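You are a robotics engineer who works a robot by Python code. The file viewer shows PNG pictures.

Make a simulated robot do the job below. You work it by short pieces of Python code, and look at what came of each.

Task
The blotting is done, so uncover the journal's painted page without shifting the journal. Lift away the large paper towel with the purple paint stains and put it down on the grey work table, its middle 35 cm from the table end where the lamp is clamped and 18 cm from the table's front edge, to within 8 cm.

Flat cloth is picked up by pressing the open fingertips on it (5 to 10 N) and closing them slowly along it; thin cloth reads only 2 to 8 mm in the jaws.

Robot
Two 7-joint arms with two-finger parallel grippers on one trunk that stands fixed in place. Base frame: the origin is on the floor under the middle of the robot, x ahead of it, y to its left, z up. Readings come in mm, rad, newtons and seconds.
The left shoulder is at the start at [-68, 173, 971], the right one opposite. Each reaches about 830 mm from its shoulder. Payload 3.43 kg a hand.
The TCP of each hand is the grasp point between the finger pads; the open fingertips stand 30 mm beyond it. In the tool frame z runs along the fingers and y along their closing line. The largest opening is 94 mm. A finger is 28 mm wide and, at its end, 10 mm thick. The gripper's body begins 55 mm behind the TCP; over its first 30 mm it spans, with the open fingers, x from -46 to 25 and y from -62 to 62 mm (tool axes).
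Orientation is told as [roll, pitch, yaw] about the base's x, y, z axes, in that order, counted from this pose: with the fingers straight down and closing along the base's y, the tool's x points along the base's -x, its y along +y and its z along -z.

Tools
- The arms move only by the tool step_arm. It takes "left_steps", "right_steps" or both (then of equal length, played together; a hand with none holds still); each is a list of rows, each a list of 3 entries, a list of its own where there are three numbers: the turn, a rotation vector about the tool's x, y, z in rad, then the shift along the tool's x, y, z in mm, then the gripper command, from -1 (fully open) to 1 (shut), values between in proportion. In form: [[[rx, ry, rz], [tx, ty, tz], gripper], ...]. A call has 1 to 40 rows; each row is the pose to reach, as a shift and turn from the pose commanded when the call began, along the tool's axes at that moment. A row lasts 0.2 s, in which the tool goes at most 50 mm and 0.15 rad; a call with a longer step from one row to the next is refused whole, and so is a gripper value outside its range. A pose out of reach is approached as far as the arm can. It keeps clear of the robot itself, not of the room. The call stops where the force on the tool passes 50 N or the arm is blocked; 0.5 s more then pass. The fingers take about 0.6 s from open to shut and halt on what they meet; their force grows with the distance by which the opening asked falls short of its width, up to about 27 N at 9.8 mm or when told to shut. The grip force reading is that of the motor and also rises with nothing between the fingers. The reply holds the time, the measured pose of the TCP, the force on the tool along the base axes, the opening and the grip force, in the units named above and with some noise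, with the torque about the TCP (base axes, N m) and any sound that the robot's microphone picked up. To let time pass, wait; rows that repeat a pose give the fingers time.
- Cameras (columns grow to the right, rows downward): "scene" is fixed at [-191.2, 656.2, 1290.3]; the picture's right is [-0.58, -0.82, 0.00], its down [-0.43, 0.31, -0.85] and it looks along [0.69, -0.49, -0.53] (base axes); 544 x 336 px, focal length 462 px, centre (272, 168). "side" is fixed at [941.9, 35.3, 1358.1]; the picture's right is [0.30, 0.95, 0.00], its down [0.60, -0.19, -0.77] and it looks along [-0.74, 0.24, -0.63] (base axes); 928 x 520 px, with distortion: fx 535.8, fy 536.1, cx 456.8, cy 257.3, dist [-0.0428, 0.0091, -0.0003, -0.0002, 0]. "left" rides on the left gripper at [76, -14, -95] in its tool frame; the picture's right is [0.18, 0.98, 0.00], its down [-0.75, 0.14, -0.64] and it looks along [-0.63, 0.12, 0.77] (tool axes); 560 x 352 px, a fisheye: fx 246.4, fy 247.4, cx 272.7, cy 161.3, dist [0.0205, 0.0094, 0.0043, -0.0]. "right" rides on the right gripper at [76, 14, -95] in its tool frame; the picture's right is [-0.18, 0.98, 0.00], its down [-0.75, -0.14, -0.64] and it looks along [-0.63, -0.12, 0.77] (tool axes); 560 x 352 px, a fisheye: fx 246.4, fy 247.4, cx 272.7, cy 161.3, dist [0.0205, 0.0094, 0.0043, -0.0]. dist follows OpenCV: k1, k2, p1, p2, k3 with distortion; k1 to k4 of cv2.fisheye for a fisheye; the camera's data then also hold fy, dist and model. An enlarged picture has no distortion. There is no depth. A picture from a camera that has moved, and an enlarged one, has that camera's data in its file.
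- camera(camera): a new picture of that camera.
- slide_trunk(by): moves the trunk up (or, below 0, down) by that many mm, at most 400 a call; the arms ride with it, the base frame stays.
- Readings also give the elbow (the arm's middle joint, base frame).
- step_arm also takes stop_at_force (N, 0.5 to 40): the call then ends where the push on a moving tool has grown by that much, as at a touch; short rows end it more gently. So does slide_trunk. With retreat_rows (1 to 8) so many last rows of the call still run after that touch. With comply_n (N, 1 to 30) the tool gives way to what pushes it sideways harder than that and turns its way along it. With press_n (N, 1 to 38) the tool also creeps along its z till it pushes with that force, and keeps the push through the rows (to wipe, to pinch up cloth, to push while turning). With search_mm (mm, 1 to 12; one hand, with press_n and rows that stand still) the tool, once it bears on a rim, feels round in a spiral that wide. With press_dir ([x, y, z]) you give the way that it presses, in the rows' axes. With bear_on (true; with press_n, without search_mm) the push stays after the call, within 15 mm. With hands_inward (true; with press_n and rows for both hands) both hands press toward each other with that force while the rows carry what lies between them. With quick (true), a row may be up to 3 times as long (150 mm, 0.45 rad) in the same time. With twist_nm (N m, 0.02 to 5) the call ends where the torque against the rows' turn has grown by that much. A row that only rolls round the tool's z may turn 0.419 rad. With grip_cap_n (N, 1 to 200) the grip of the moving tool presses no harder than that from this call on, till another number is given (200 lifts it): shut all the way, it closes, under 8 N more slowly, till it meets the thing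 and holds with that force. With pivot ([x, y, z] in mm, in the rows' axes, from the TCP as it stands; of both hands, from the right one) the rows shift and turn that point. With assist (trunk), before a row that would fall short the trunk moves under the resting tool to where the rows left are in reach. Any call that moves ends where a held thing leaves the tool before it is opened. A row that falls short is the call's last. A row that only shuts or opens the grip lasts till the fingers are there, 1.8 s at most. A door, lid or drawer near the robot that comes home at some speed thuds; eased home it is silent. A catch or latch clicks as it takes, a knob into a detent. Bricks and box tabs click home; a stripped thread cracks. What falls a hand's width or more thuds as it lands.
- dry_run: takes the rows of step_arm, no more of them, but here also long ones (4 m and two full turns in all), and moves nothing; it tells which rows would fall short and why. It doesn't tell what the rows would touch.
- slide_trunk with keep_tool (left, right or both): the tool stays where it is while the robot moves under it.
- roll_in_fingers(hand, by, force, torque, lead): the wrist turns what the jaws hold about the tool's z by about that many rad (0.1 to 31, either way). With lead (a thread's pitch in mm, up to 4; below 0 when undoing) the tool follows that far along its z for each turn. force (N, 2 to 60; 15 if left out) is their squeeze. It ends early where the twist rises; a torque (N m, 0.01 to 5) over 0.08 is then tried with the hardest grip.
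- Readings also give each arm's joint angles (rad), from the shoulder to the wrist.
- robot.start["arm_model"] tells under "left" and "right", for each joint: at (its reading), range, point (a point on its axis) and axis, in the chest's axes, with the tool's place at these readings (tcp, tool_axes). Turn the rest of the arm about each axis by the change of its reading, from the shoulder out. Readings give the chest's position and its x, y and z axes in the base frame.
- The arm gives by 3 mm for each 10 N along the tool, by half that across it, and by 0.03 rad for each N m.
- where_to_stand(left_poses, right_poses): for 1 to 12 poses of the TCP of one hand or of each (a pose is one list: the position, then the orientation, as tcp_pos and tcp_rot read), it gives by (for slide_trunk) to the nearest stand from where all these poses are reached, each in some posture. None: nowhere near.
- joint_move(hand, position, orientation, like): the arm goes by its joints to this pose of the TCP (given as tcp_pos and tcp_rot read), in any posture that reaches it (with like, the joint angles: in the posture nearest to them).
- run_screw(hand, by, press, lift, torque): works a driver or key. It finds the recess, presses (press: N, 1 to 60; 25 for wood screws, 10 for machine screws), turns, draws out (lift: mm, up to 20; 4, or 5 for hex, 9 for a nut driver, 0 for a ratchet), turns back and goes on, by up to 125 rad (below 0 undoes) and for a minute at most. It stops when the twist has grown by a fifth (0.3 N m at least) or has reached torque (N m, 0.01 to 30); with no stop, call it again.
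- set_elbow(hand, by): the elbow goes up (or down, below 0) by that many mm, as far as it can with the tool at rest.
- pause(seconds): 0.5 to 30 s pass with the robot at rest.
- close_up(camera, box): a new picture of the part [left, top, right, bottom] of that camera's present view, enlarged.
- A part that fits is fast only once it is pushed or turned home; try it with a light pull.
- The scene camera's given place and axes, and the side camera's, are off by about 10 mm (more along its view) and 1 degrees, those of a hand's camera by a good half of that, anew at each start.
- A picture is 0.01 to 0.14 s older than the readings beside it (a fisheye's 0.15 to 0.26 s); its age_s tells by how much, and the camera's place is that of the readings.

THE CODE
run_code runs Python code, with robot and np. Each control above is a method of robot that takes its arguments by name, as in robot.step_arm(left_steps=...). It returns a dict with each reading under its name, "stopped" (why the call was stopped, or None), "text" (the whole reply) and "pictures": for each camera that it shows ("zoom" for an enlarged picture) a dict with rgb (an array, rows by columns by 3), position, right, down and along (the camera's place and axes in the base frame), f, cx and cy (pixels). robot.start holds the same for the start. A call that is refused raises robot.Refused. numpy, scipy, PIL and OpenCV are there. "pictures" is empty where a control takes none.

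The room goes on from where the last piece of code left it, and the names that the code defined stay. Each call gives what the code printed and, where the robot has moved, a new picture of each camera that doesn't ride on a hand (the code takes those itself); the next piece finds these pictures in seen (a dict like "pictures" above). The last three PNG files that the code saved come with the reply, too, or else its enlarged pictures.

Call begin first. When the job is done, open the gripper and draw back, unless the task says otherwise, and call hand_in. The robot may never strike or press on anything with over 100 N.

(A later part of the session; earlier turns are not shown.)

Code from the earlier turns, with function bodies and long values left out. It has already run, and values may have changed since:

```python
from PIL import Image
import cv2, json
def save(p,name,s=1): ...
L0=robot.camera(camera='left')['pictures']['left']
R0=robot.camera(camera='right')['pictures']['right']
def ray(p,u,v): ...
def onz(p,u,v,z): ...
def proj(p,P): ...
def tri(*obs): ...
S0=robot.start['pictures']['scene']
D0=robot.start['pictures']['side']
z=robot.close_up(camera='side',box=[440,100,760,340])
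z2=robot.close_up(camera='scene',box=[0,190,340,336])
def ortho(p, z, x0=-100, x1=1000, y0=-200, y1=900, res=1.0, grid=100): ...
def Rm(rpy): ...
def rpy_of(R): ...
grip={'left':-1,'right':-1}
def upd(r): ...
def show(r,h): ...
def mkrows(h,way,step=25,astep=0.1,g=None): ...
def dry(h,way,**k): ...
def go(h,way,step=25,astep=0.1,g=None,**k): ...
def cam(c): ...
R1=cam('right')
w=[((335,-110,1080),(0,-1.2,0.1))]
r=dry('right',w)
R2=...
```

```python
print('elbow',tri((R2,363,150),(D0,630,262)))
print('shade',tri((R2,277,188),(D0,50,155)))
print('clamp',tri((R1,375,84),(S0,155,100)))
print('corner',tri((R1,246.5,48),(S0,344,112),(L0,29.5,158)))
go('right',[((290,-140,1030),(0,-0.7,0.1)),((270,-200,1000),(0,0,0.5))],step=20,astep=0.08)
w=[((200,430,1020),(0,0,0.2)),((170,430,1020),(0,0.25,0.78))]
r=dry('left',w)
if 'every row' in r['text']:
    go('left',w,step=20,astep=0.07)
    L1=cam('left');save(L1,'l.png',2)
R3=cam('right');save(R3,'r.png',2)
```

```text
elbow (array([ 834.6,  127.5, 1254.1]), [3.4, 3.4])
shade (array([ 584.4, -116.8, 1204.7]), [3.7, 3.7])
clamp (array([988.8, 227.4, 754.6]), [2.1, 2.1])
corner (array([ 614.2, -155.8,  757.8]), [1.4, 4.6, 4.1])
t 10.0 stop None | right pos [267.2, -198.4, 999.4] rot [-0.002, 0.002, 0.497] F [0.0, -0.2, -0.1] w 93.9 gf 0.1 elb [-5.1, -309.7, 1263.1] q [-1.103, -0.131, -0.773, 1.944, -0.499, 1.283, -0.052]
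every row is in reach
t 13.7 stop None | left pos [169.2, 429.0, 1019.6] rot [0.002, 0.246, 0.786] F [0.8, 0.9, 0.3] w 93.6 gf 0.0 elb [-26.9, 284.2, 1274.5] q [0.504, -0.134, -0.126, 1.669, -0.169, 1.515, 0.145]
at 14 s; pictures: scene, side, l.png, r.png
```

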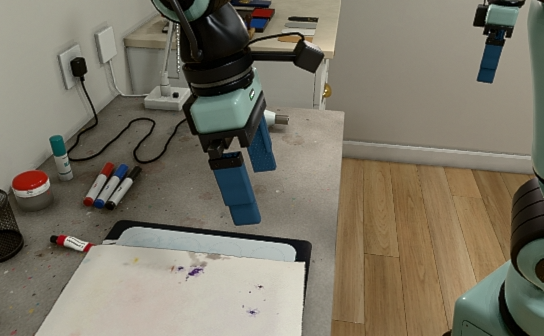

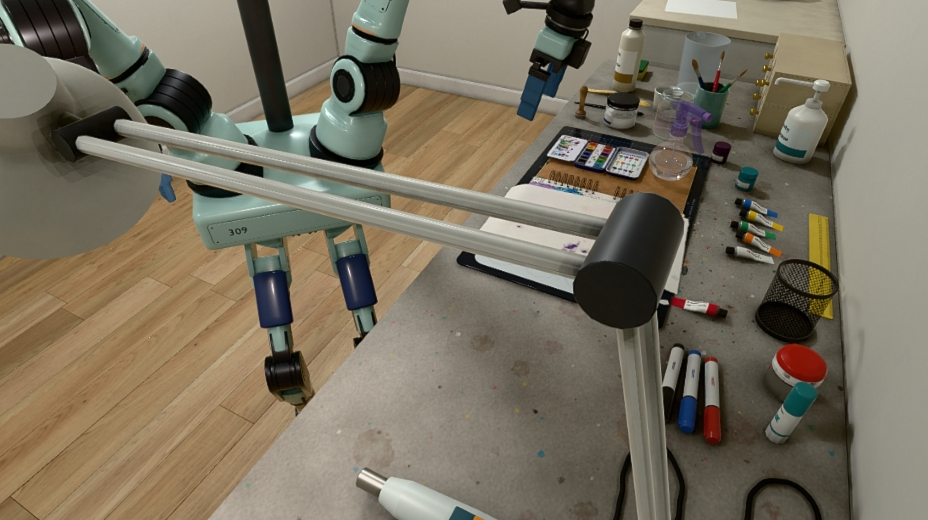

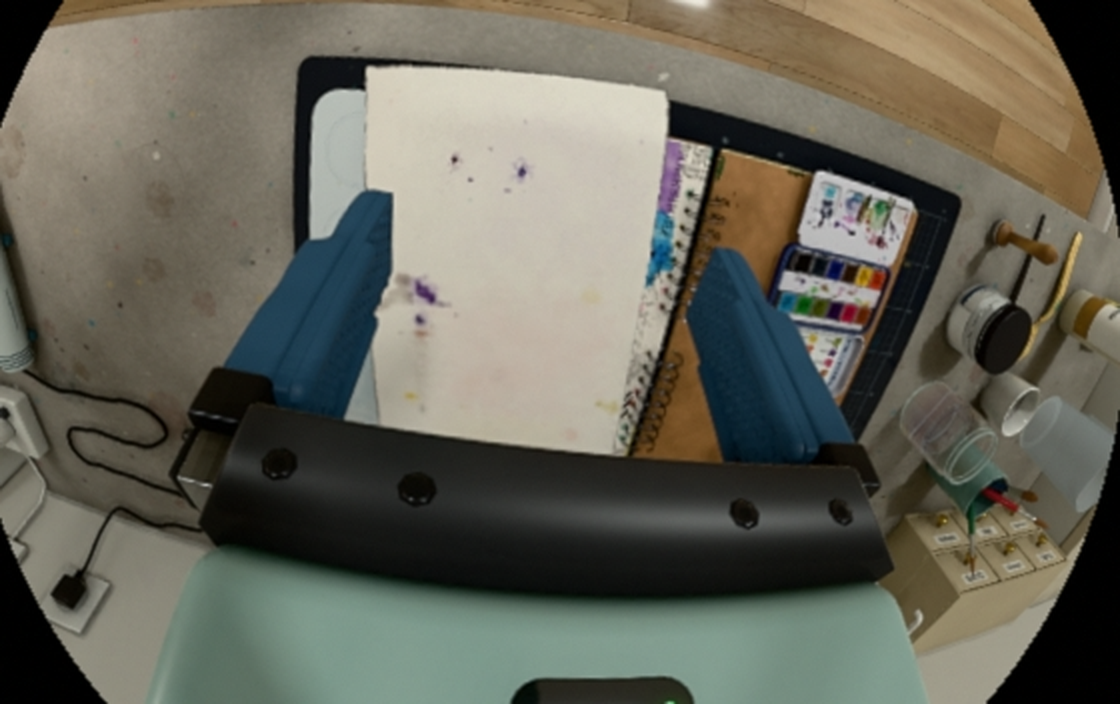

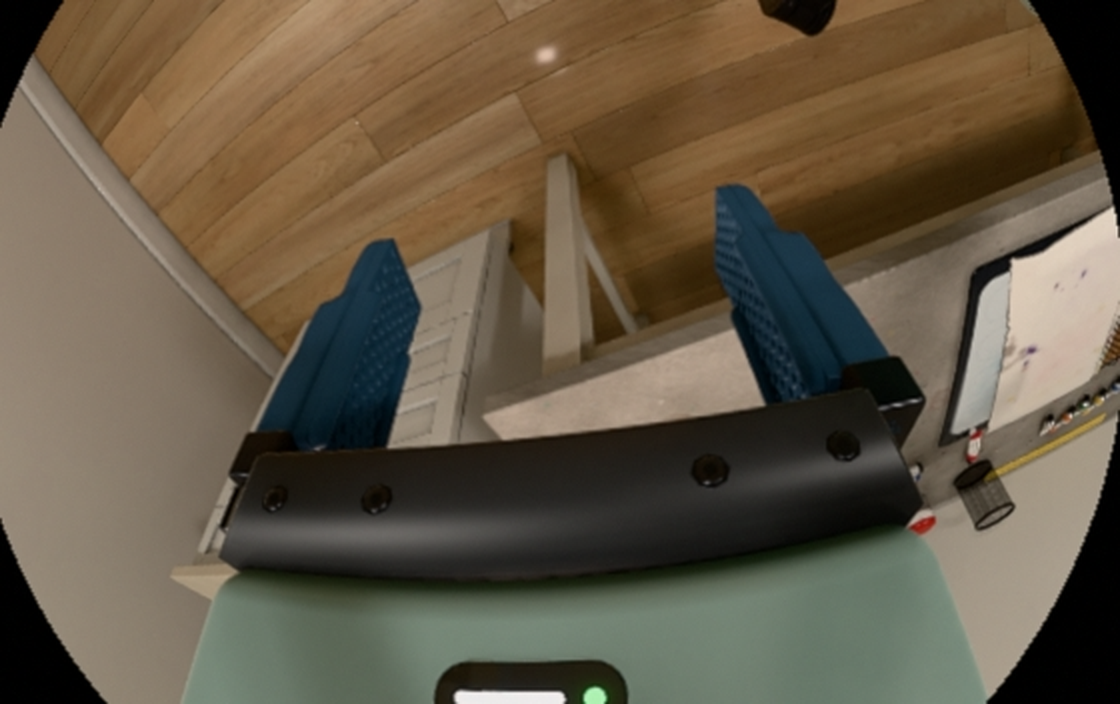

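```python
ZT=760
print('purple',tri((S0,195.5,272),(L0,317,44),(D0,571,247),(L1,212,145)))
print('purple LL',tri((L0,317,44),(L1,212,145)))
print('spot2',tri((S0,252,311.5),(L1,260.5,85.5)))
print('spot3',tri((S0,260,287),(L1,227.5,80),(R3,541.5,136.5)))
print('yellow',tri((L0,346,107),(L1,205.5,198.5)))
print('yellow2',tri((L0,445,45),(L1,304,203)))
print('white spot',tri((L0,139,96),(R0,390,56.5),(L1,78,78)))
print('matcorner2',tri((S0,311,241),(D0,457,262),(L1,151,29.5)))
print('towel c1',tri((S0,305,262),(L1,183,33.5),(R3,505,129)))
pts=[onz(S0,*uv,ZT) for uv in [(344,112),(331.5,335)]]+[onz(L0,*uv,ZT) for uv in [(29.5,158),(118,0)]]+[onz(D0,*uv,ZT) for uv in [(212,519),(445,247),(605,61)]]+[onz(R0,*uv,ZT) for uv in [(340,0),(212,170)]]
print(np.array(pts).round())
print([onz(S0,*uv,ZT).round() for uv in [(344,112),(260,105),(122,96)]],[onz(L0,*uv,ZT).round() for uv in [(29.5,158),(80,203)]],[onz(R0,*uv,ZT).round() for uv in [(226,182),(295,215)]])
```

```text
purple (array([293.7, 455.6, 776. ]), [3.9, 1.5, 2.2, 4.4])
purple LL (array([299.2, 461.7, 751.5]), [0.5, 0.5])
spot2 (array([175. , 427.3, 786.2]), [2.7, 2.7])
spot3 (array([192.3, 396.2, 800. ]), [7.6, 11.6, 15.0])
yellow (array([391.4, 541.5, 734.1]), [0.5, 0.5])
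yellow2 (array([238.2, 659.5, 745.6]), [1.4, 1.4])
white spot (array([414.2, 211.4, 759.3]), [2.3, 0.7, 2.4])
matcorner2 (array([257.8, 255. , 763.1]), [3.7, 1.6, 3.8])
towel c1 (array([220.2, 297.1, 768.6]), [3.5, 1.7, 1.9])
[[ 616. -151.  760.]
 [  99.  351.  760.]
 [ 606. -151.  760.]
 [ 267.  183.  760.]
 [ 601. -143.  760.]
 [ 209.  247.  760.]
 [-571. 1025.  760.]
 [ 318.  133.  760.]
 [ 599. -150.  760.]]
[array([ 616., -151.,  760.]), array([783.,   7., 760.]), array([1063.,  296.,  760.])] [array([ 606., -151.,  760.]), array([741., -34., 760.])] [array([ 639., -131.,  760.]), array([782.,   4., 760.])]
at 14 s; pictures: none, as the robot has not moved
```

```python
C=np.array([610.,-153]);ang=np.radians(135.2);EA=np.array([np.cos(ang),np.sin(ang)]);EB=np.array([EA[1],-EA[0]])
def T(a,b,z): q=C+a*EA+b*EB;return np.array([q[0],q[1],z])
def AB(P): q=np.array(P[:2])-C;return np.array([q@EA,q@EB]).round(1)
def orthoT(p,z,a0=-50,a1=1150,b0=-80,b1=700,res=1.0,grid=100):
    A_=np.arange(a1,a0,-res);B_=np.arange(b1,b0,-res)
    Bm,Am=np.meshgrid(B_,A_,indexing='ij')
    P=C[None]+Am.ravel()[:,None]*EA+Bm.ravel()[:,None]*EB
    uv=proj(p,np.c_[P,np.full(len(P),z)]).astype(np.float32)
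    im=np.ascontiguousarray(cv2.remap(np.asarray(p['rgb']).astype(np.uint8),uv[:,0].reshape(Am.shape),uv[:,1].reshape(Am.shape),cv2.INTER_CUBIC))
    if grid:
        ov=im.copy()
        for b in range(int(np.ceil(b0/grid))*grid,b1,grid):
            r=int((b1-b)/res);cv2.line(ov,(0,r),(im.shape[1],r),(0,255,255),1);cv2.putText(im,'b%d'%b,(2,r-2),0,0.45,(255,255,0),1);cv2.putText(ov,'b%d'%b,(2,r-2),0,0.45,(255,255,0),1)
        for a in range(int(np.ceil(a0/grid))*grid,a1,grid):
            c=int((a1-a)/res);cv2.line(ov,(c,0),(c,im.shape[0]),(0,255,255),1);cv2.putText(im,'a%d'%a,(c+2,12),0,0.45,(255,255,0),1);cv2.putText(ov,'a%d'%a,(c+2,12),0,0.45,(255,255,0),1)
        im=cv2.addWeighted(im,0.5,ov,0.5,0)
    return im
S1=seen['scene'];D1=seen['side']
Image.fromarray(orthoT(L1,768)).save('ol.png')
Image.fromarray(orthoT(S1,762)).save('os.png')
Image.fromarray(orthoT(D1,768)).save('od.png')
print(T(350,180,760), AB([834,127]),AB([584,-117]))
```

```text
[488.48440001 221.34470606 760.        ] [ 38.4 356.5] [43.8  7.2]
at 14 s; pictures: ol.png, os.png, od.png
```

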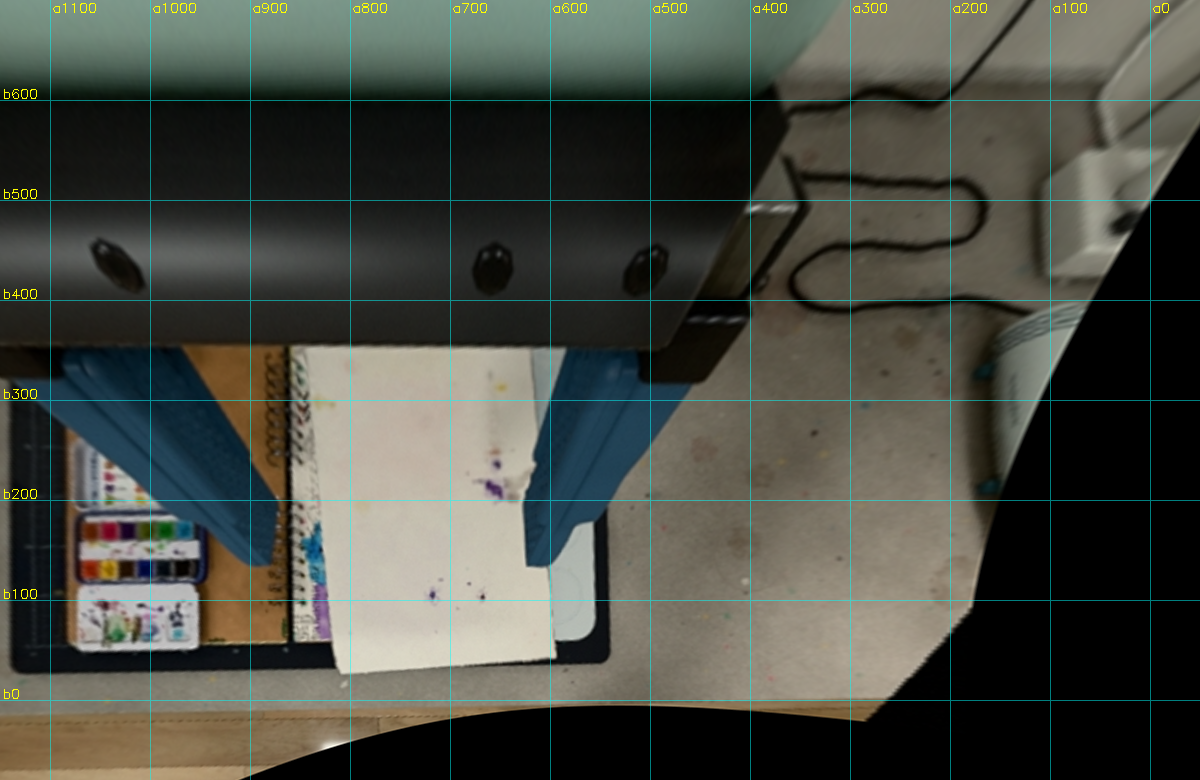

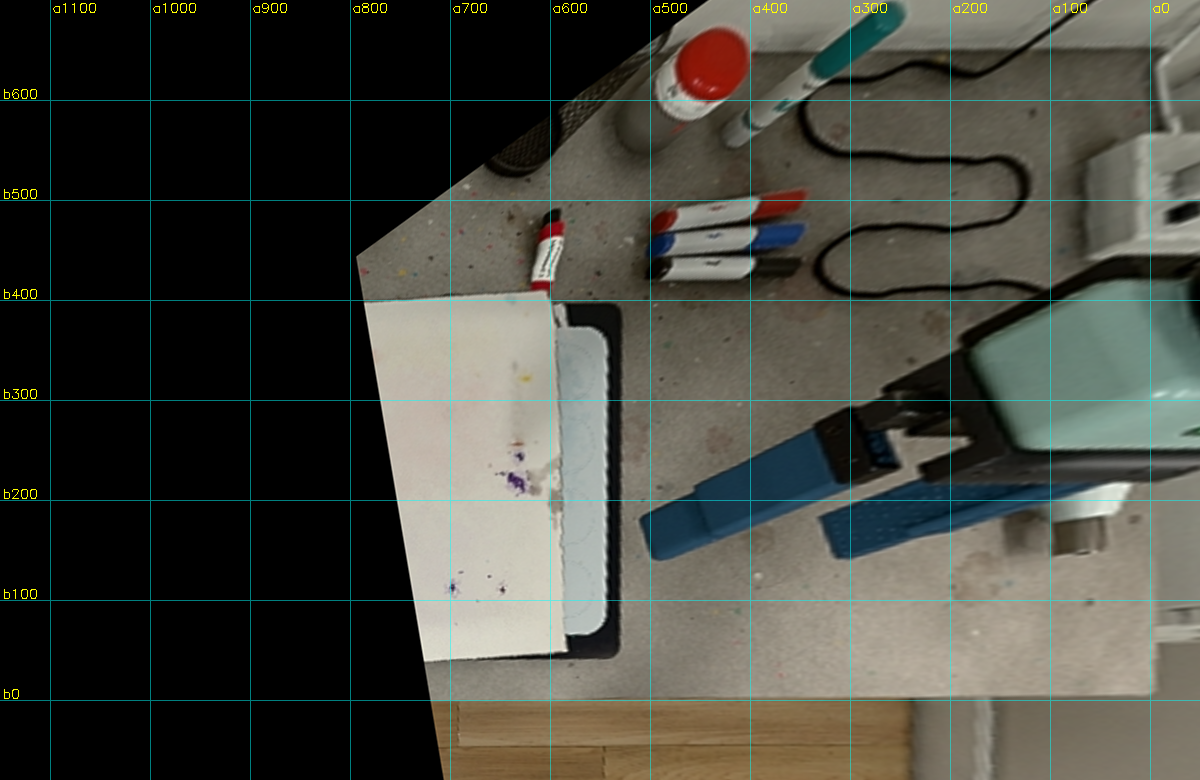

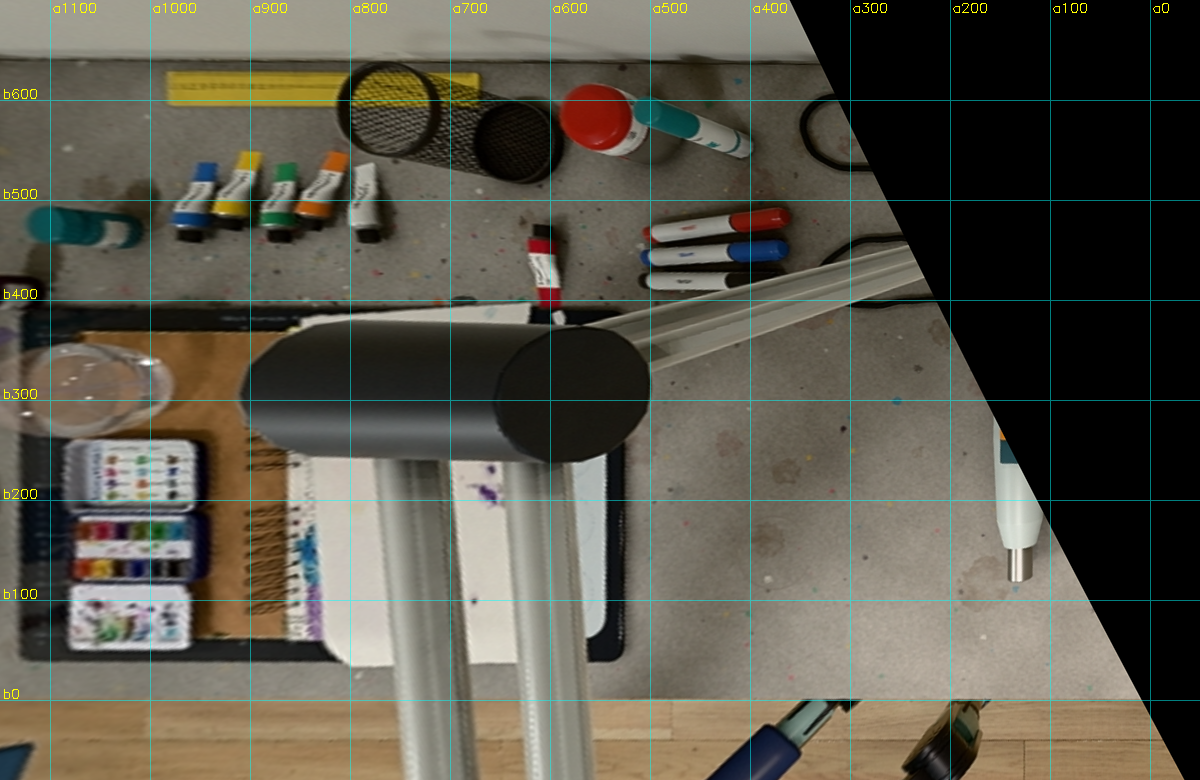

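```python
YAW=np.radians(45.2)
w=[(T(715,90,940),(0,0,YAW)),(T(715,90,860),(0,0,YAW))]
r=dry('left',w)
if 'every row' in r['text']:
    go('left',w,step=15,astep=0.05,g=-0.6)
    L2=cam('left');save(L2,'l.png',2)
print(robot.where_to_stand(left_poses=[list(T(715,90,805))+[0,0,YAW],list(T(720,270,1130))+[0,0,YAW],list(T(350,270,1130))+[0,-0.5,YAW],list(T(350,65,792))+[0,0,YAW]])['text'])
```

```text
every row is in reach
t 16.6 stop None | left pos [168.2, 414.7, 861.1] rot [0.0, 0.002, 0.786] F [0.4, -0.3, 0.8] w 75.1 gf 0.0 elb [-14.0, 292.2, 1269.4] q [0.527, -0.087, -0.161, 2.18, -0.265, 0.712, 0.237]
by: None
at 17 s; pictures: scene, side, l.png
```

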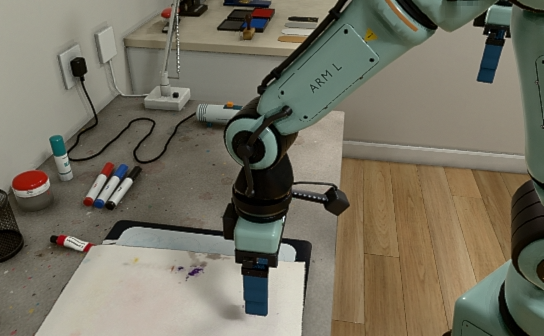

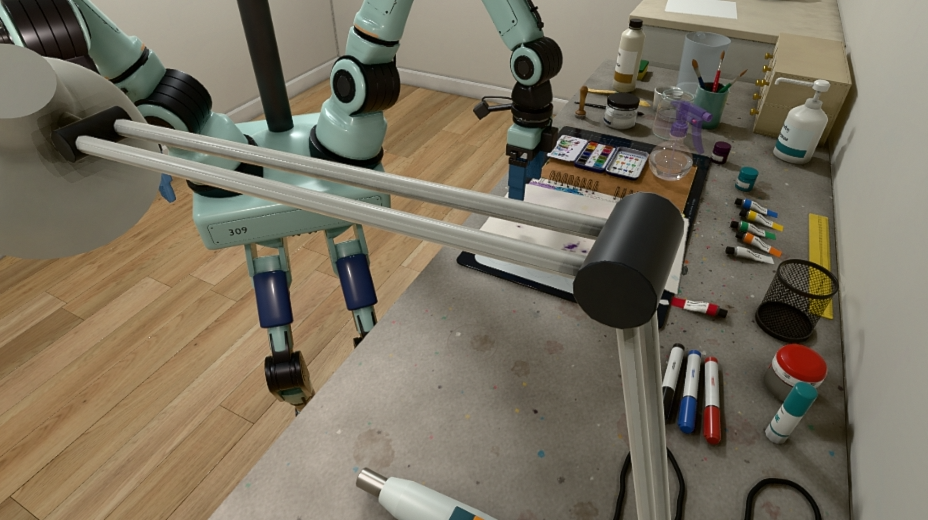

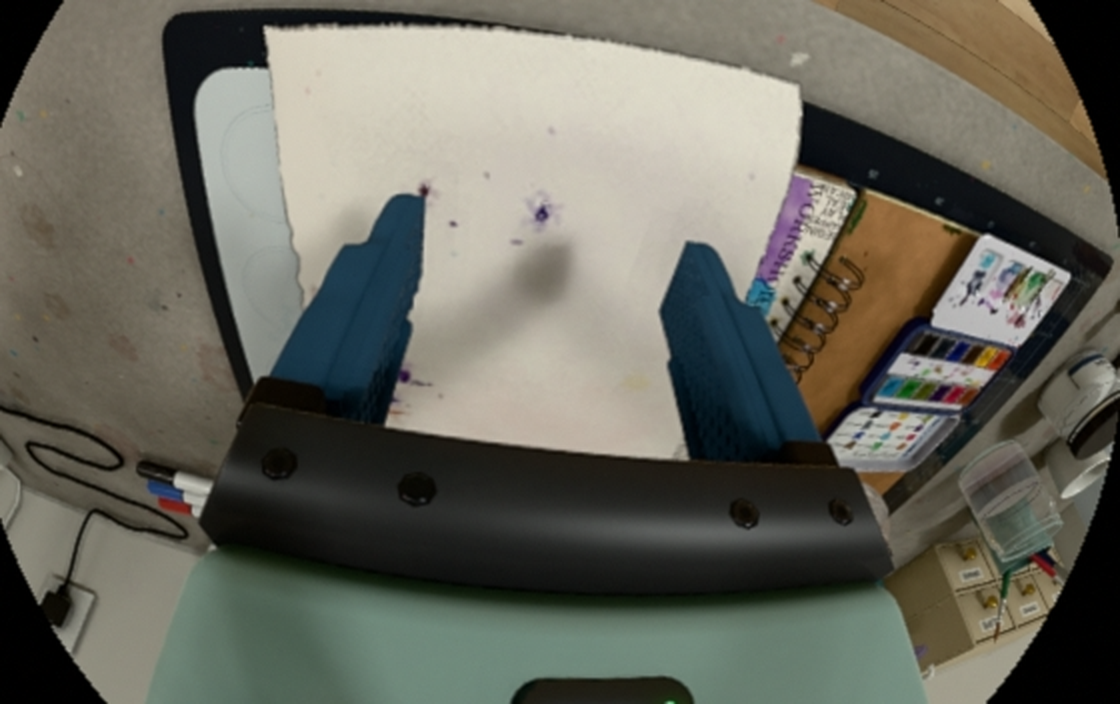

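```python
print('spot2',tri((L2,271,106.5),(L1,260.5,85.5)),tri((L2,271,106.5),(S0,252,311.5)))
print('spot3',tri((L2,212.5,95),(L1,227.5,80)),tri((L2,212.5,95),(S0,260,287)))
Image.fromarray(orthoT(L2,775,a0=500,a1=1150,b0=-50,b1=400,res=0.6,grid=50)).save('ol.png')
def ok(way):
    r=robot.dry_run(left_steps=mkrows('left',way,step=50,astep=0.15));return r['text'][:260]
for pose in [list(T(715,90,805))+[0,0,YAW],list(T(720,270,1130))+[0,0,YAW],list(T(720,270,1130))+[0,-0.5,YAW],list(T(350,270,1130))+[0,-0.5,YAW],list(T(350,270,1100))+[0,-0.8,YAW],list(T(350,270,1100))+[0,-0.8,0.3],list(T(350,65,792))+[0,0,YAW]]:
    print(np.round(pose,2),robot.where_to_stand(left_poses=[pose])['text'])
for pit in (-0.4,-0.7,-1.0):
    print(pit,ok([(T(715,90,805),(0,0,YAW)),(T(720,270,1120),(0,pit,YAW)),(T(350,290,1110),(0,pit,YAW)),(T(350,65,792),(0,0,YAW))]))
```

```text
spot2 (array([173.8, 425.4, 783.6]), [0.4, 0.4]) (array([176.8, 427. , 782.7]), [2.5, 2.5])
spot3 (array([206.8, 391.8, 779.4]), [0.2, 0.2]) (array([208.7, 392.3, 781.4]), [2.5, 2.5])
[1.6607e+02 4.1467e+02 8.0500e+02 0.0000e+00 0.0000e+00 7.9000e-01] by: 0.0
[2.8936e+02 5.4592e+02 1.1300e+03 0.0000e+00 0.0000e+00 7.9000e-01] by: None
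[ 2.8936e+02  5.4592e+02  1.1300e+03  0.0000e+00 -5.0000e-01  7.9000e-01] by: 0.0
[ 5.5190e+02  2.8521e+02  1.1300e+03  0.0000e+00 -5.0000e-01  7.9000e-01] by: None
[ 5.5190e+02  2.8521e+02  1.1000e+03  0.0000e+00 -8.0000e-01  7.9000e-01] by: 0.0
[ 5.5190e+02  2.8521e+02  1.1000e+03  0.0000e+00 -8.0000e-01  3.0000e-01] by: 0.0
[4.0745e+02 1.3974e+02 7.9200e+02 0.0000e+00 0.0000e+00 7.9000e-01] by: 0.0
-0.4 left hand would fall short: row 17, 18, 19 (row 17: the arm is stretched; short by 43.0 mm and 0.0 rad; another posture of the arm reaches the last pose; with assist the robot looks for a place from which the rows are in reach)
-0.7 every row is in reach
-1.0 every row is in reach
at 17 s; pictures: scene, side, ol.png
```

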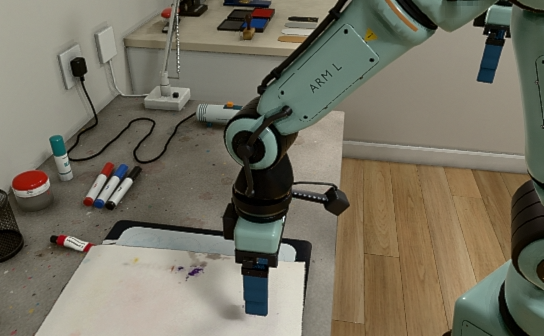

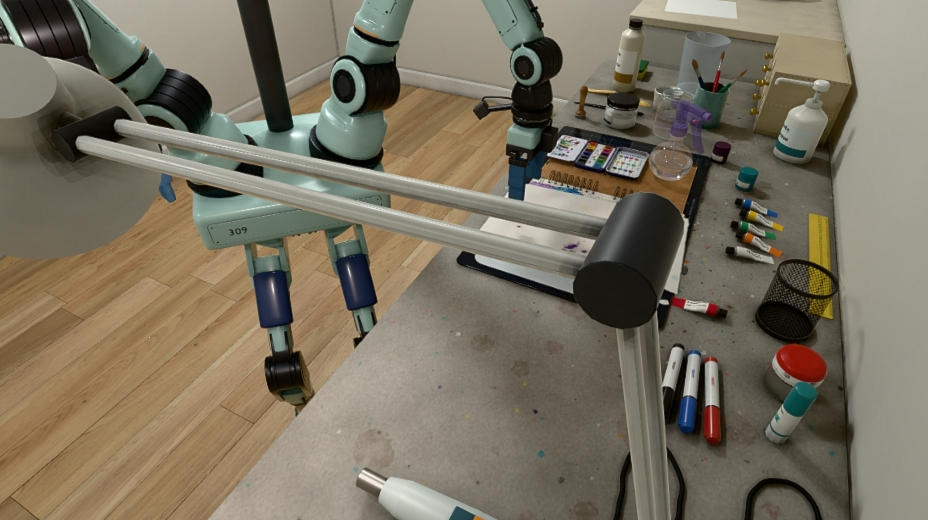

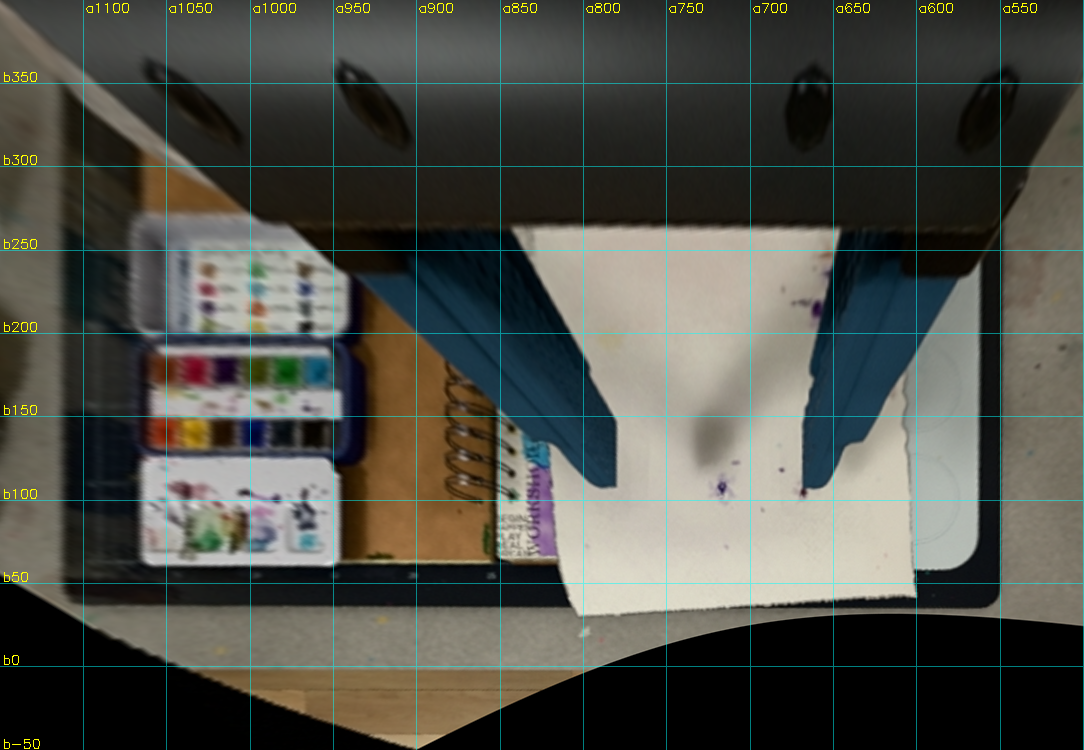

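```python
go('left',[(T(714,90,828),(0,0,YAW))],step=10)
r=go('left',[(T(714,90,798),(0,0,YAW))],step=2,stop_at_force=3)
r=upd(robot.pause(seconds=0.6));show(r,'left');print(r['left_moment'])
L3=cam('left');save(L3,'l.png',2)
```

```text
t 18.0 stop None | left pos [165.2, 414.4, 826.5] rot [0.0, 0.001, 0.786] F [0.9, -1.4, 0.3] w 75.1 gf 0.0 elb [7.1, 306.1, 1260.7] q [0.541, -0.007, -0.18, 2.217, -0.269, 0.592, 0.234]
t 20.9 stop stopped in row 12 (left hand): the force on the tool changed by as much as was asked; the commanded pose now lies on the row's line, as far along as the tool got | left pos [164.1, 414.5, 808.8] rot [0.0, 0.001, 0.786] F [-0.3, 0.2, 1.3] w 75.1 gf 0.1 elb [15.3, 312.4, 1252.7] q [0.543, 0.04, -0.187, 2.225, -0.272, 0.534, 0.237]
t 21.5 stop None | left pos [164.1, 414.5, 808.8] rot [0.0, 0.001, 0.786] F [-0.6, 0.4, 0.6] w 75.1 gf 0.1 elb [15.3, 312.4, 1252.7] q [0.543, 0.04, -0.187, 2.225, -0.272, 0.534, 0.239]
[-0.04, -0.04, 0.0]
at 22 s; pictures: scene, side, l.png
```

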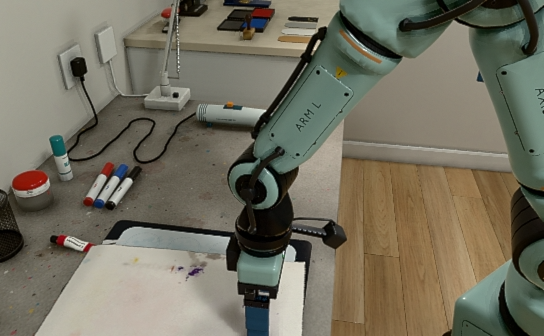

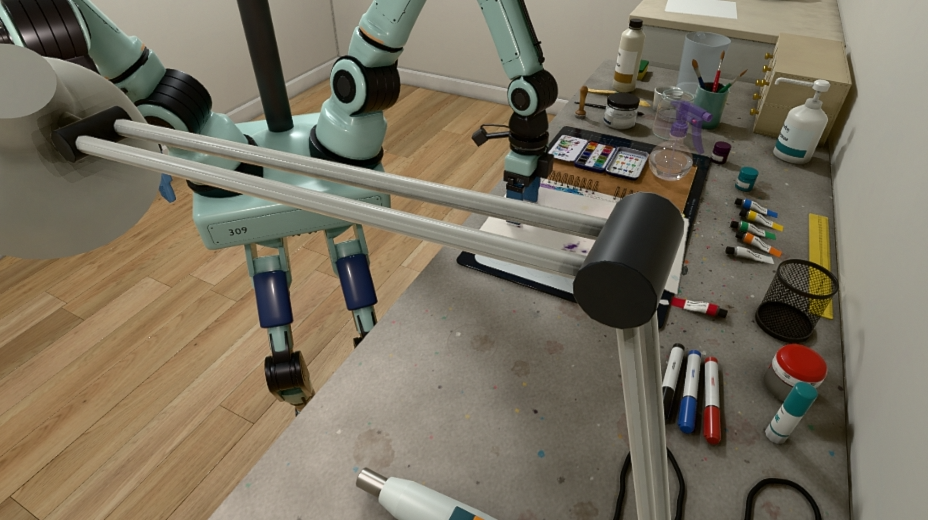

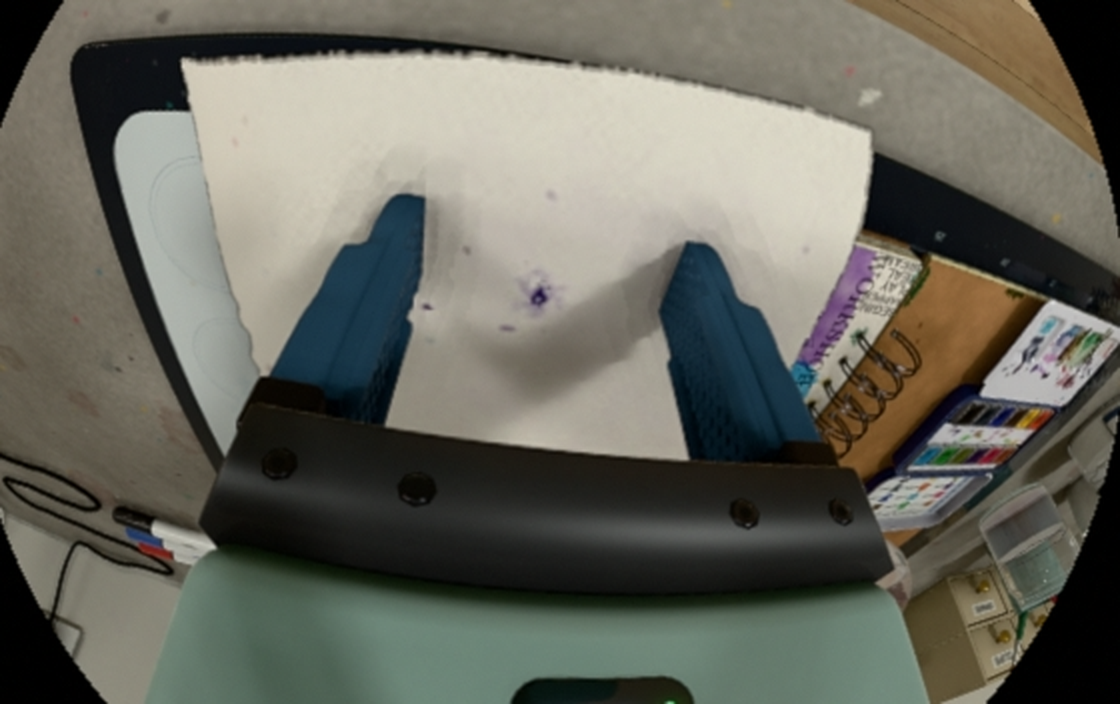

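```python
Z=[0,0,0]
rows=[[Z,Z,-0.6]]*8+[[Z,Z,float(g)] for g in np.linspace(-0.6,1,23)[1:]]+[[Z,Z,1.0]]*3
r=upd(robot.step_arm(left_steps=rows,press_n=7));grip['left']=1;print(r['text'])
L4=cam('left');save(L4,'l.png',2)
```

```text
t: 34.5
left_tcp_pos: [166.3, 415.5, 807.9]
left_tcp_rot: [-0.001, -0.004, 0.791]
left_ft_force: [2.2, -0.3, 5.6]
left_mean force: [0.35, 0.0, 7.04]
left_moment: [0.06, -0.02, -0.05]
left_grip_width: 2.2
left_finger_force: 27.1
left_joint angles: [0.543, 0.042, -0.188, 2.225, -0.269, 0.531, 0.241]
left_elbow: [15.3, 312.4, 1252.7]
right_tcp_pos: [267.2, -198.7, 999.5]
right_tcp_rot: [-0.002, 0.002, 0.497]
right_ft_force: [0.3, 0.7, 0.5]
right_mean force: [0.0, 0.01, -0.04]
right_moment: [-0.01, 0.0, -0.04]
right_grip_width: 93.9
right_finger_force: 0.1
right_joint angles: [-1.103, -0.131, -0.773, 1.944, -0.499, 1.283, -0.052]
right_elbow: [-5.1, -309.7, 1263.1]
left joints allow a turn about the tool's z of: [3.142, -2.793]
trunk travel left (down, up): [-250.0, 85.0]
chest position: [-97.3, 0.1, 976.6]
chest axes: [[0.9866, 0.0, -0.1632], [0.0, 1.0, 0.0002], [0.1632, -0.0002, 0.9866]]
at 35 s; pictures: scene, side, l.png
```

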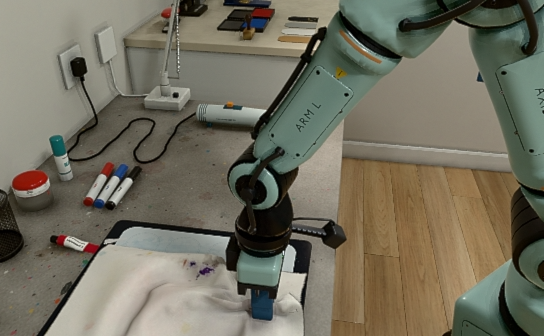

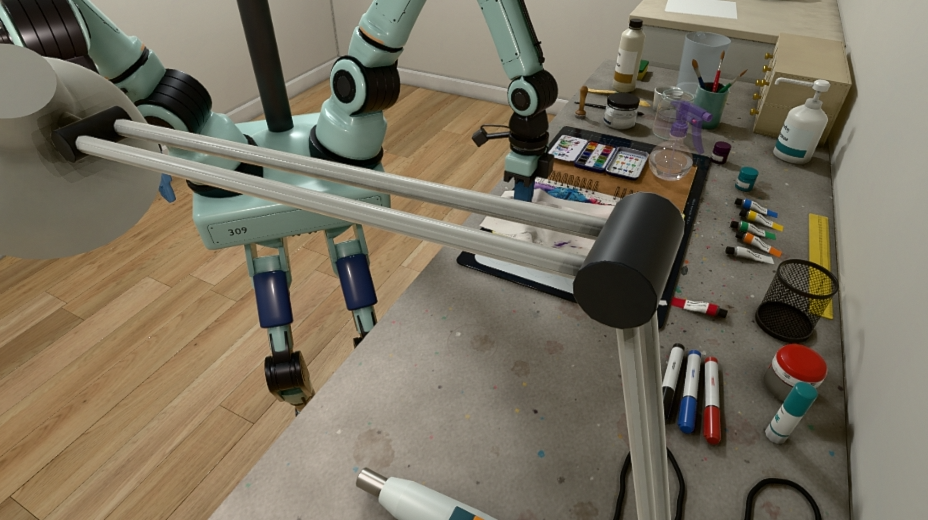

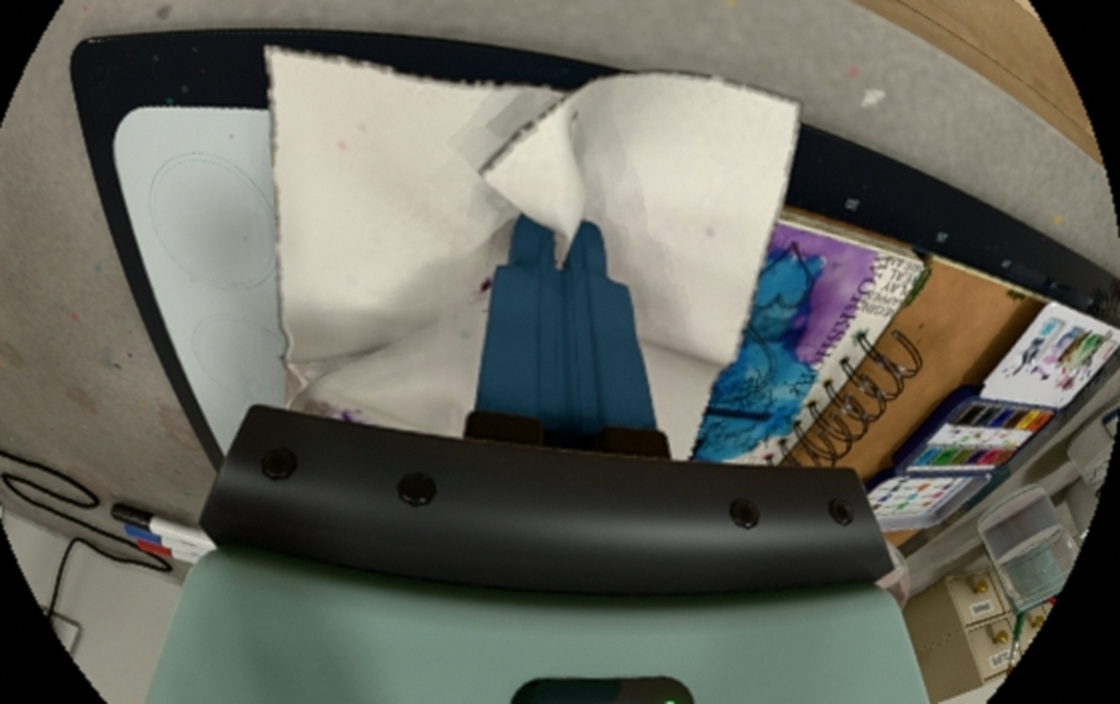

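```python
go('left',[(T(714,92,825),(0,0,YAW)),(T(714,115,885),(0,-0.1,YAW))],step=5)
L5=cam('left');save(L5,'l.png',2)
```

```text
t 38.3 stop None | left pos [184.1, 430.3, 882.4] rot [0.0, -0.09, 0.79] F [0.5, -0.3, -0.1] w 2.4 gf 26.6 elb [-24.1, 284.2, 1270.7] q [0.511, -0.124, -0.159, 2.143, -0.293, 0.698, 0.267]
at 38 s; pictures: scene, side, l.png
```

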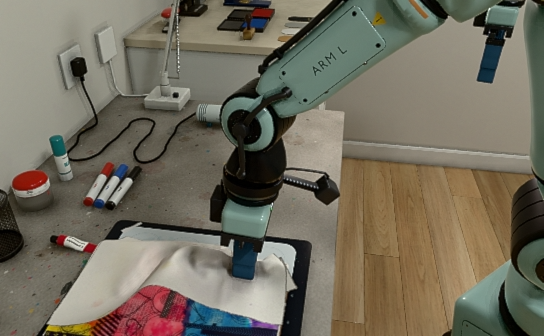

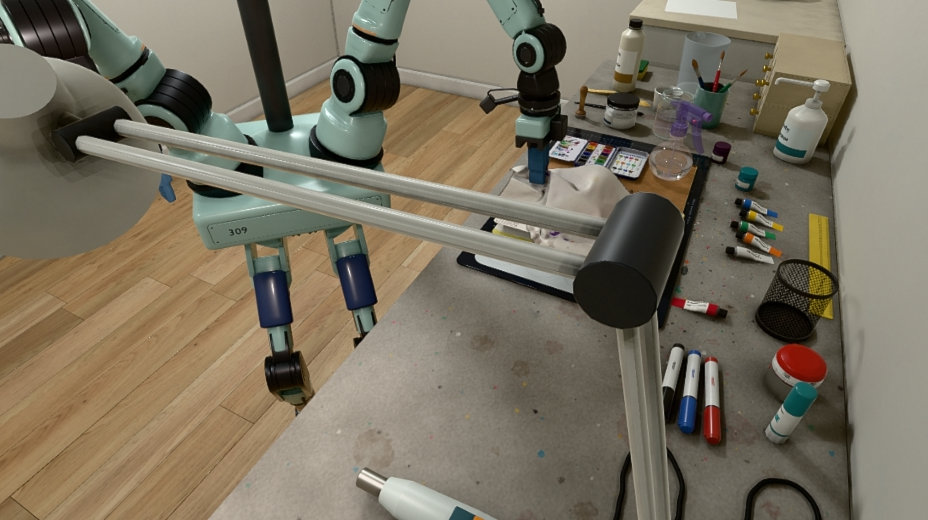

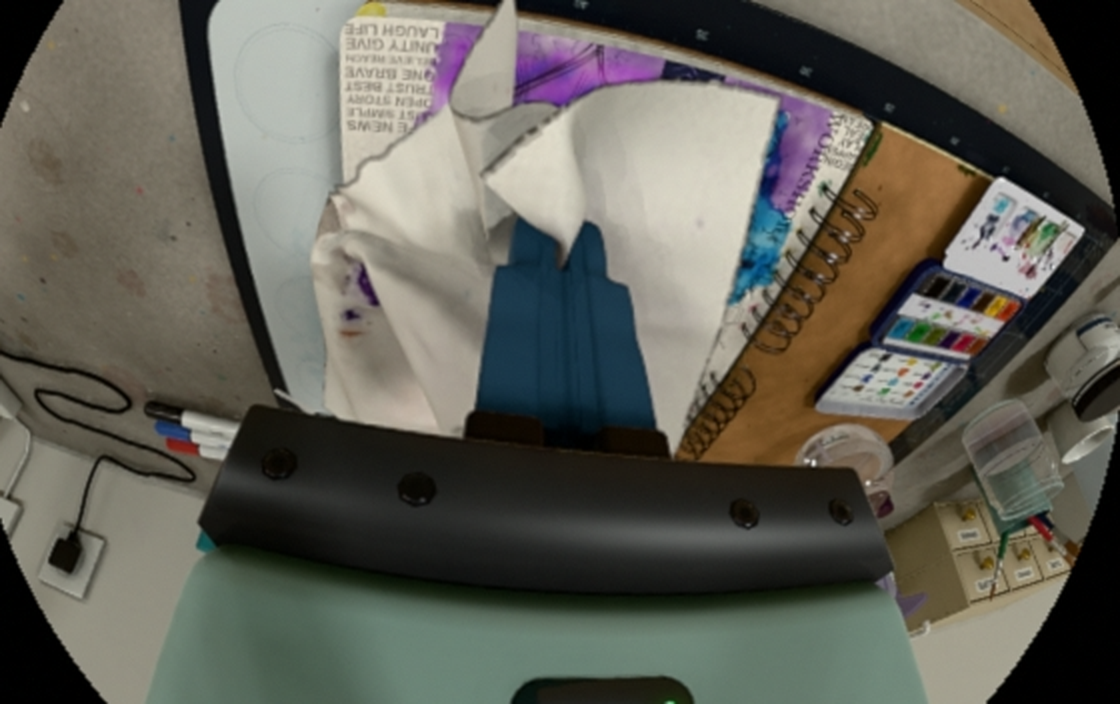

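```python
a=robot.close_up(camera='scene',box=[40,200,190,293])['pictures']['zoom'];save(a,'z1.png',2)
b=robot.close_up(camera='left',box=[110,150,230,226])['pictures']['zoom'];save(b,'z2.png',2)
im=Image.fromarray(np.asarray(z2['pictures']['zoom']['rgb'])).crop((64,16,304,165)).resize((1088,672),Image.LANCZOS);im.save('z3.png')
```

```text
at 38 s; pictures: z1.png, z2.png, z3.png
```

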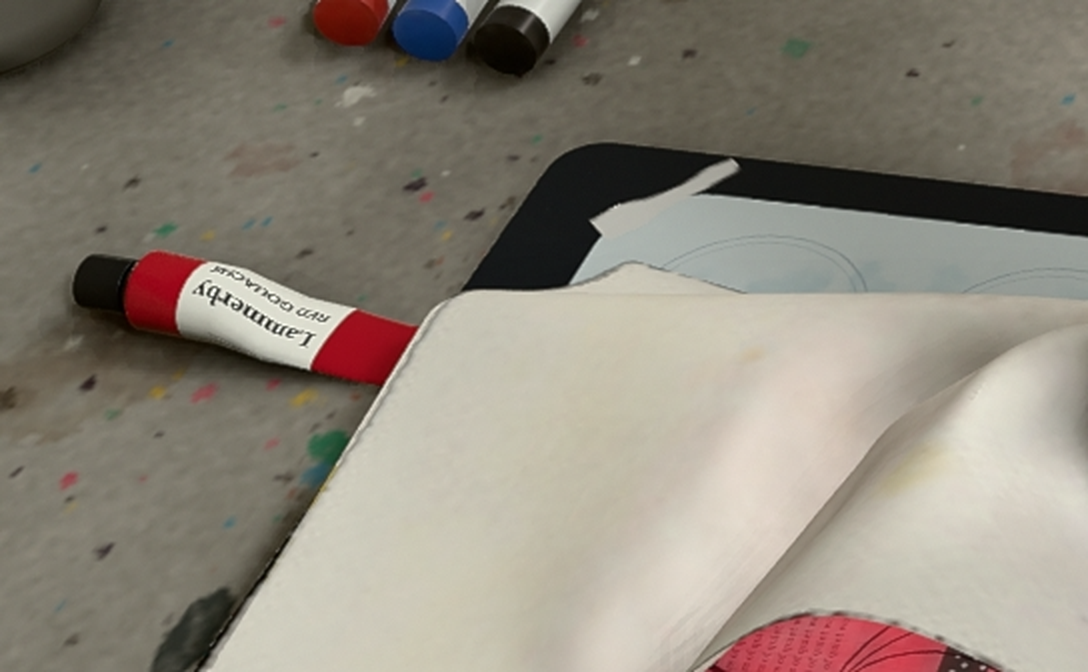

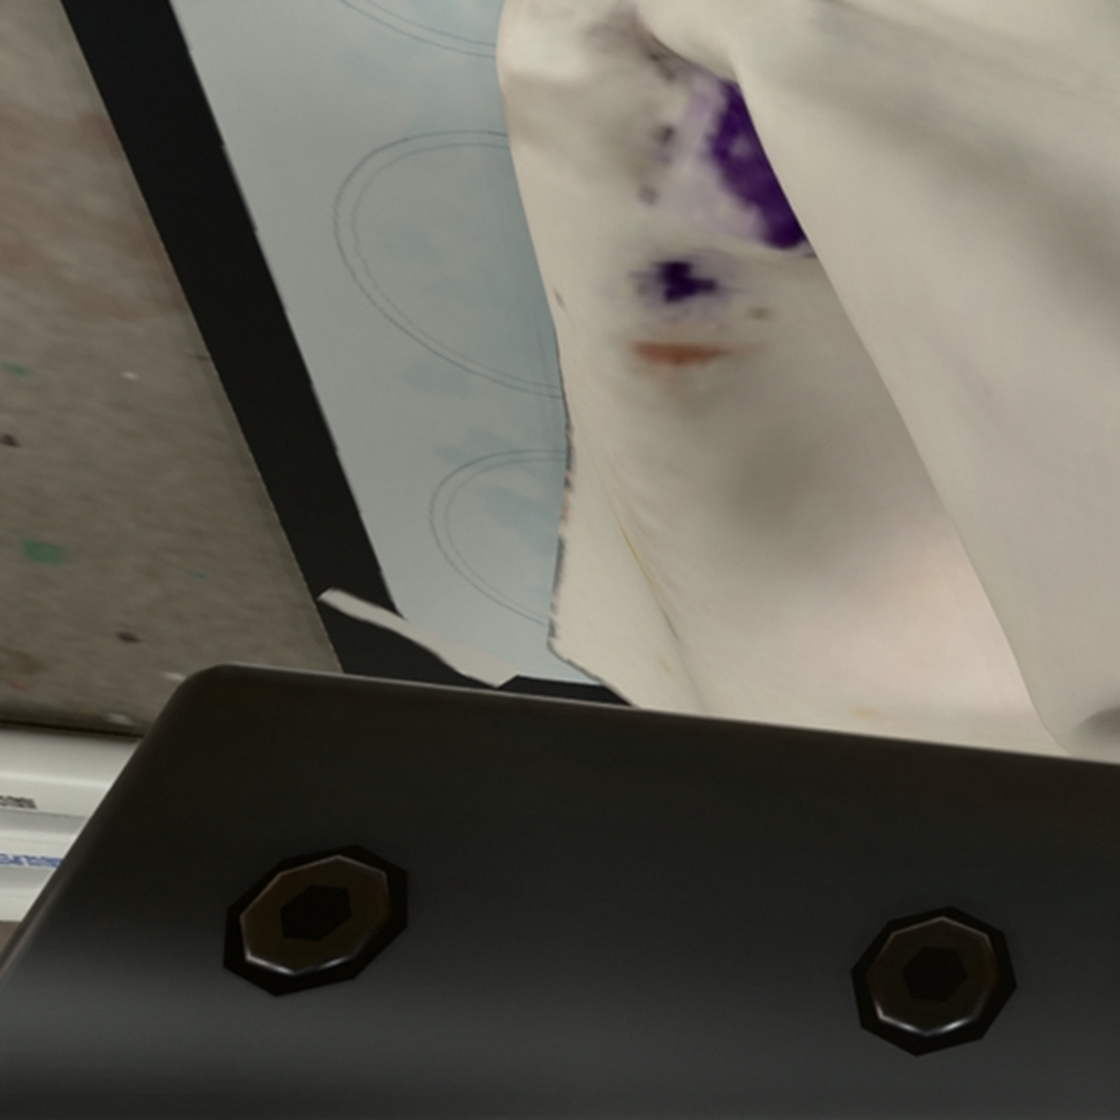

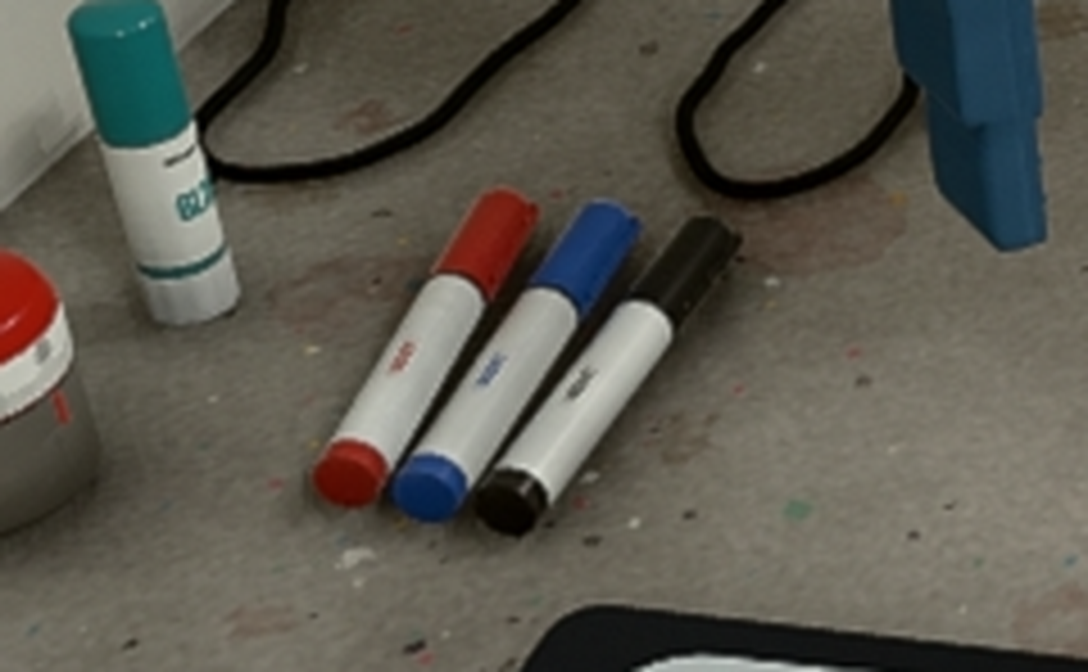

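```python
P1=tri((a,736/2,164/2),(b,325/2,594/2));P2=tri((a,596/2,226/2),(b,507/2,683/2))
print(P1,AB(P1[0]),P2,AB(P2[0]))
Pc=tri((a,634/2,262/2),(b,550/2,645/2));print('corner',Pc,AB(Pc[0]))
zz=z2['pictures']['zoom']
im=Image.fromarray(np.asarray(zz['rgb'])).crop((110,140,260,233)).resize((1050,651),Image.LANCZOS);im.save('z3.png')
im=Image.fromarray(np.asarray(L0['rgb'])).crop((305,120,365,170)).resize((840,700),Image.LANCZOS);im.save('z2.png')
zz1=z['pictures']['zoom'] if isinstance(z,dict) else None
im=Image.fromarray(np.asarray(zz1['rgb'])).crop((560,380,700,490)).resize((840,660),Image.LANCZOS);im.save('z1.png')
```

```text
(array([470.6, 473.2, 767.1]), [1.4, 1.4]) [540.2 346.1] (array([466. , 510.2, 768. ]), [1.7, 1.7]) [569.5 369.1]
corner (array([448.9, 507.2, 767.2]), [1.7, 1.7]) [579.5 354.9]
at 38 s; pictures: z3.png, z2.png, z1.png
```

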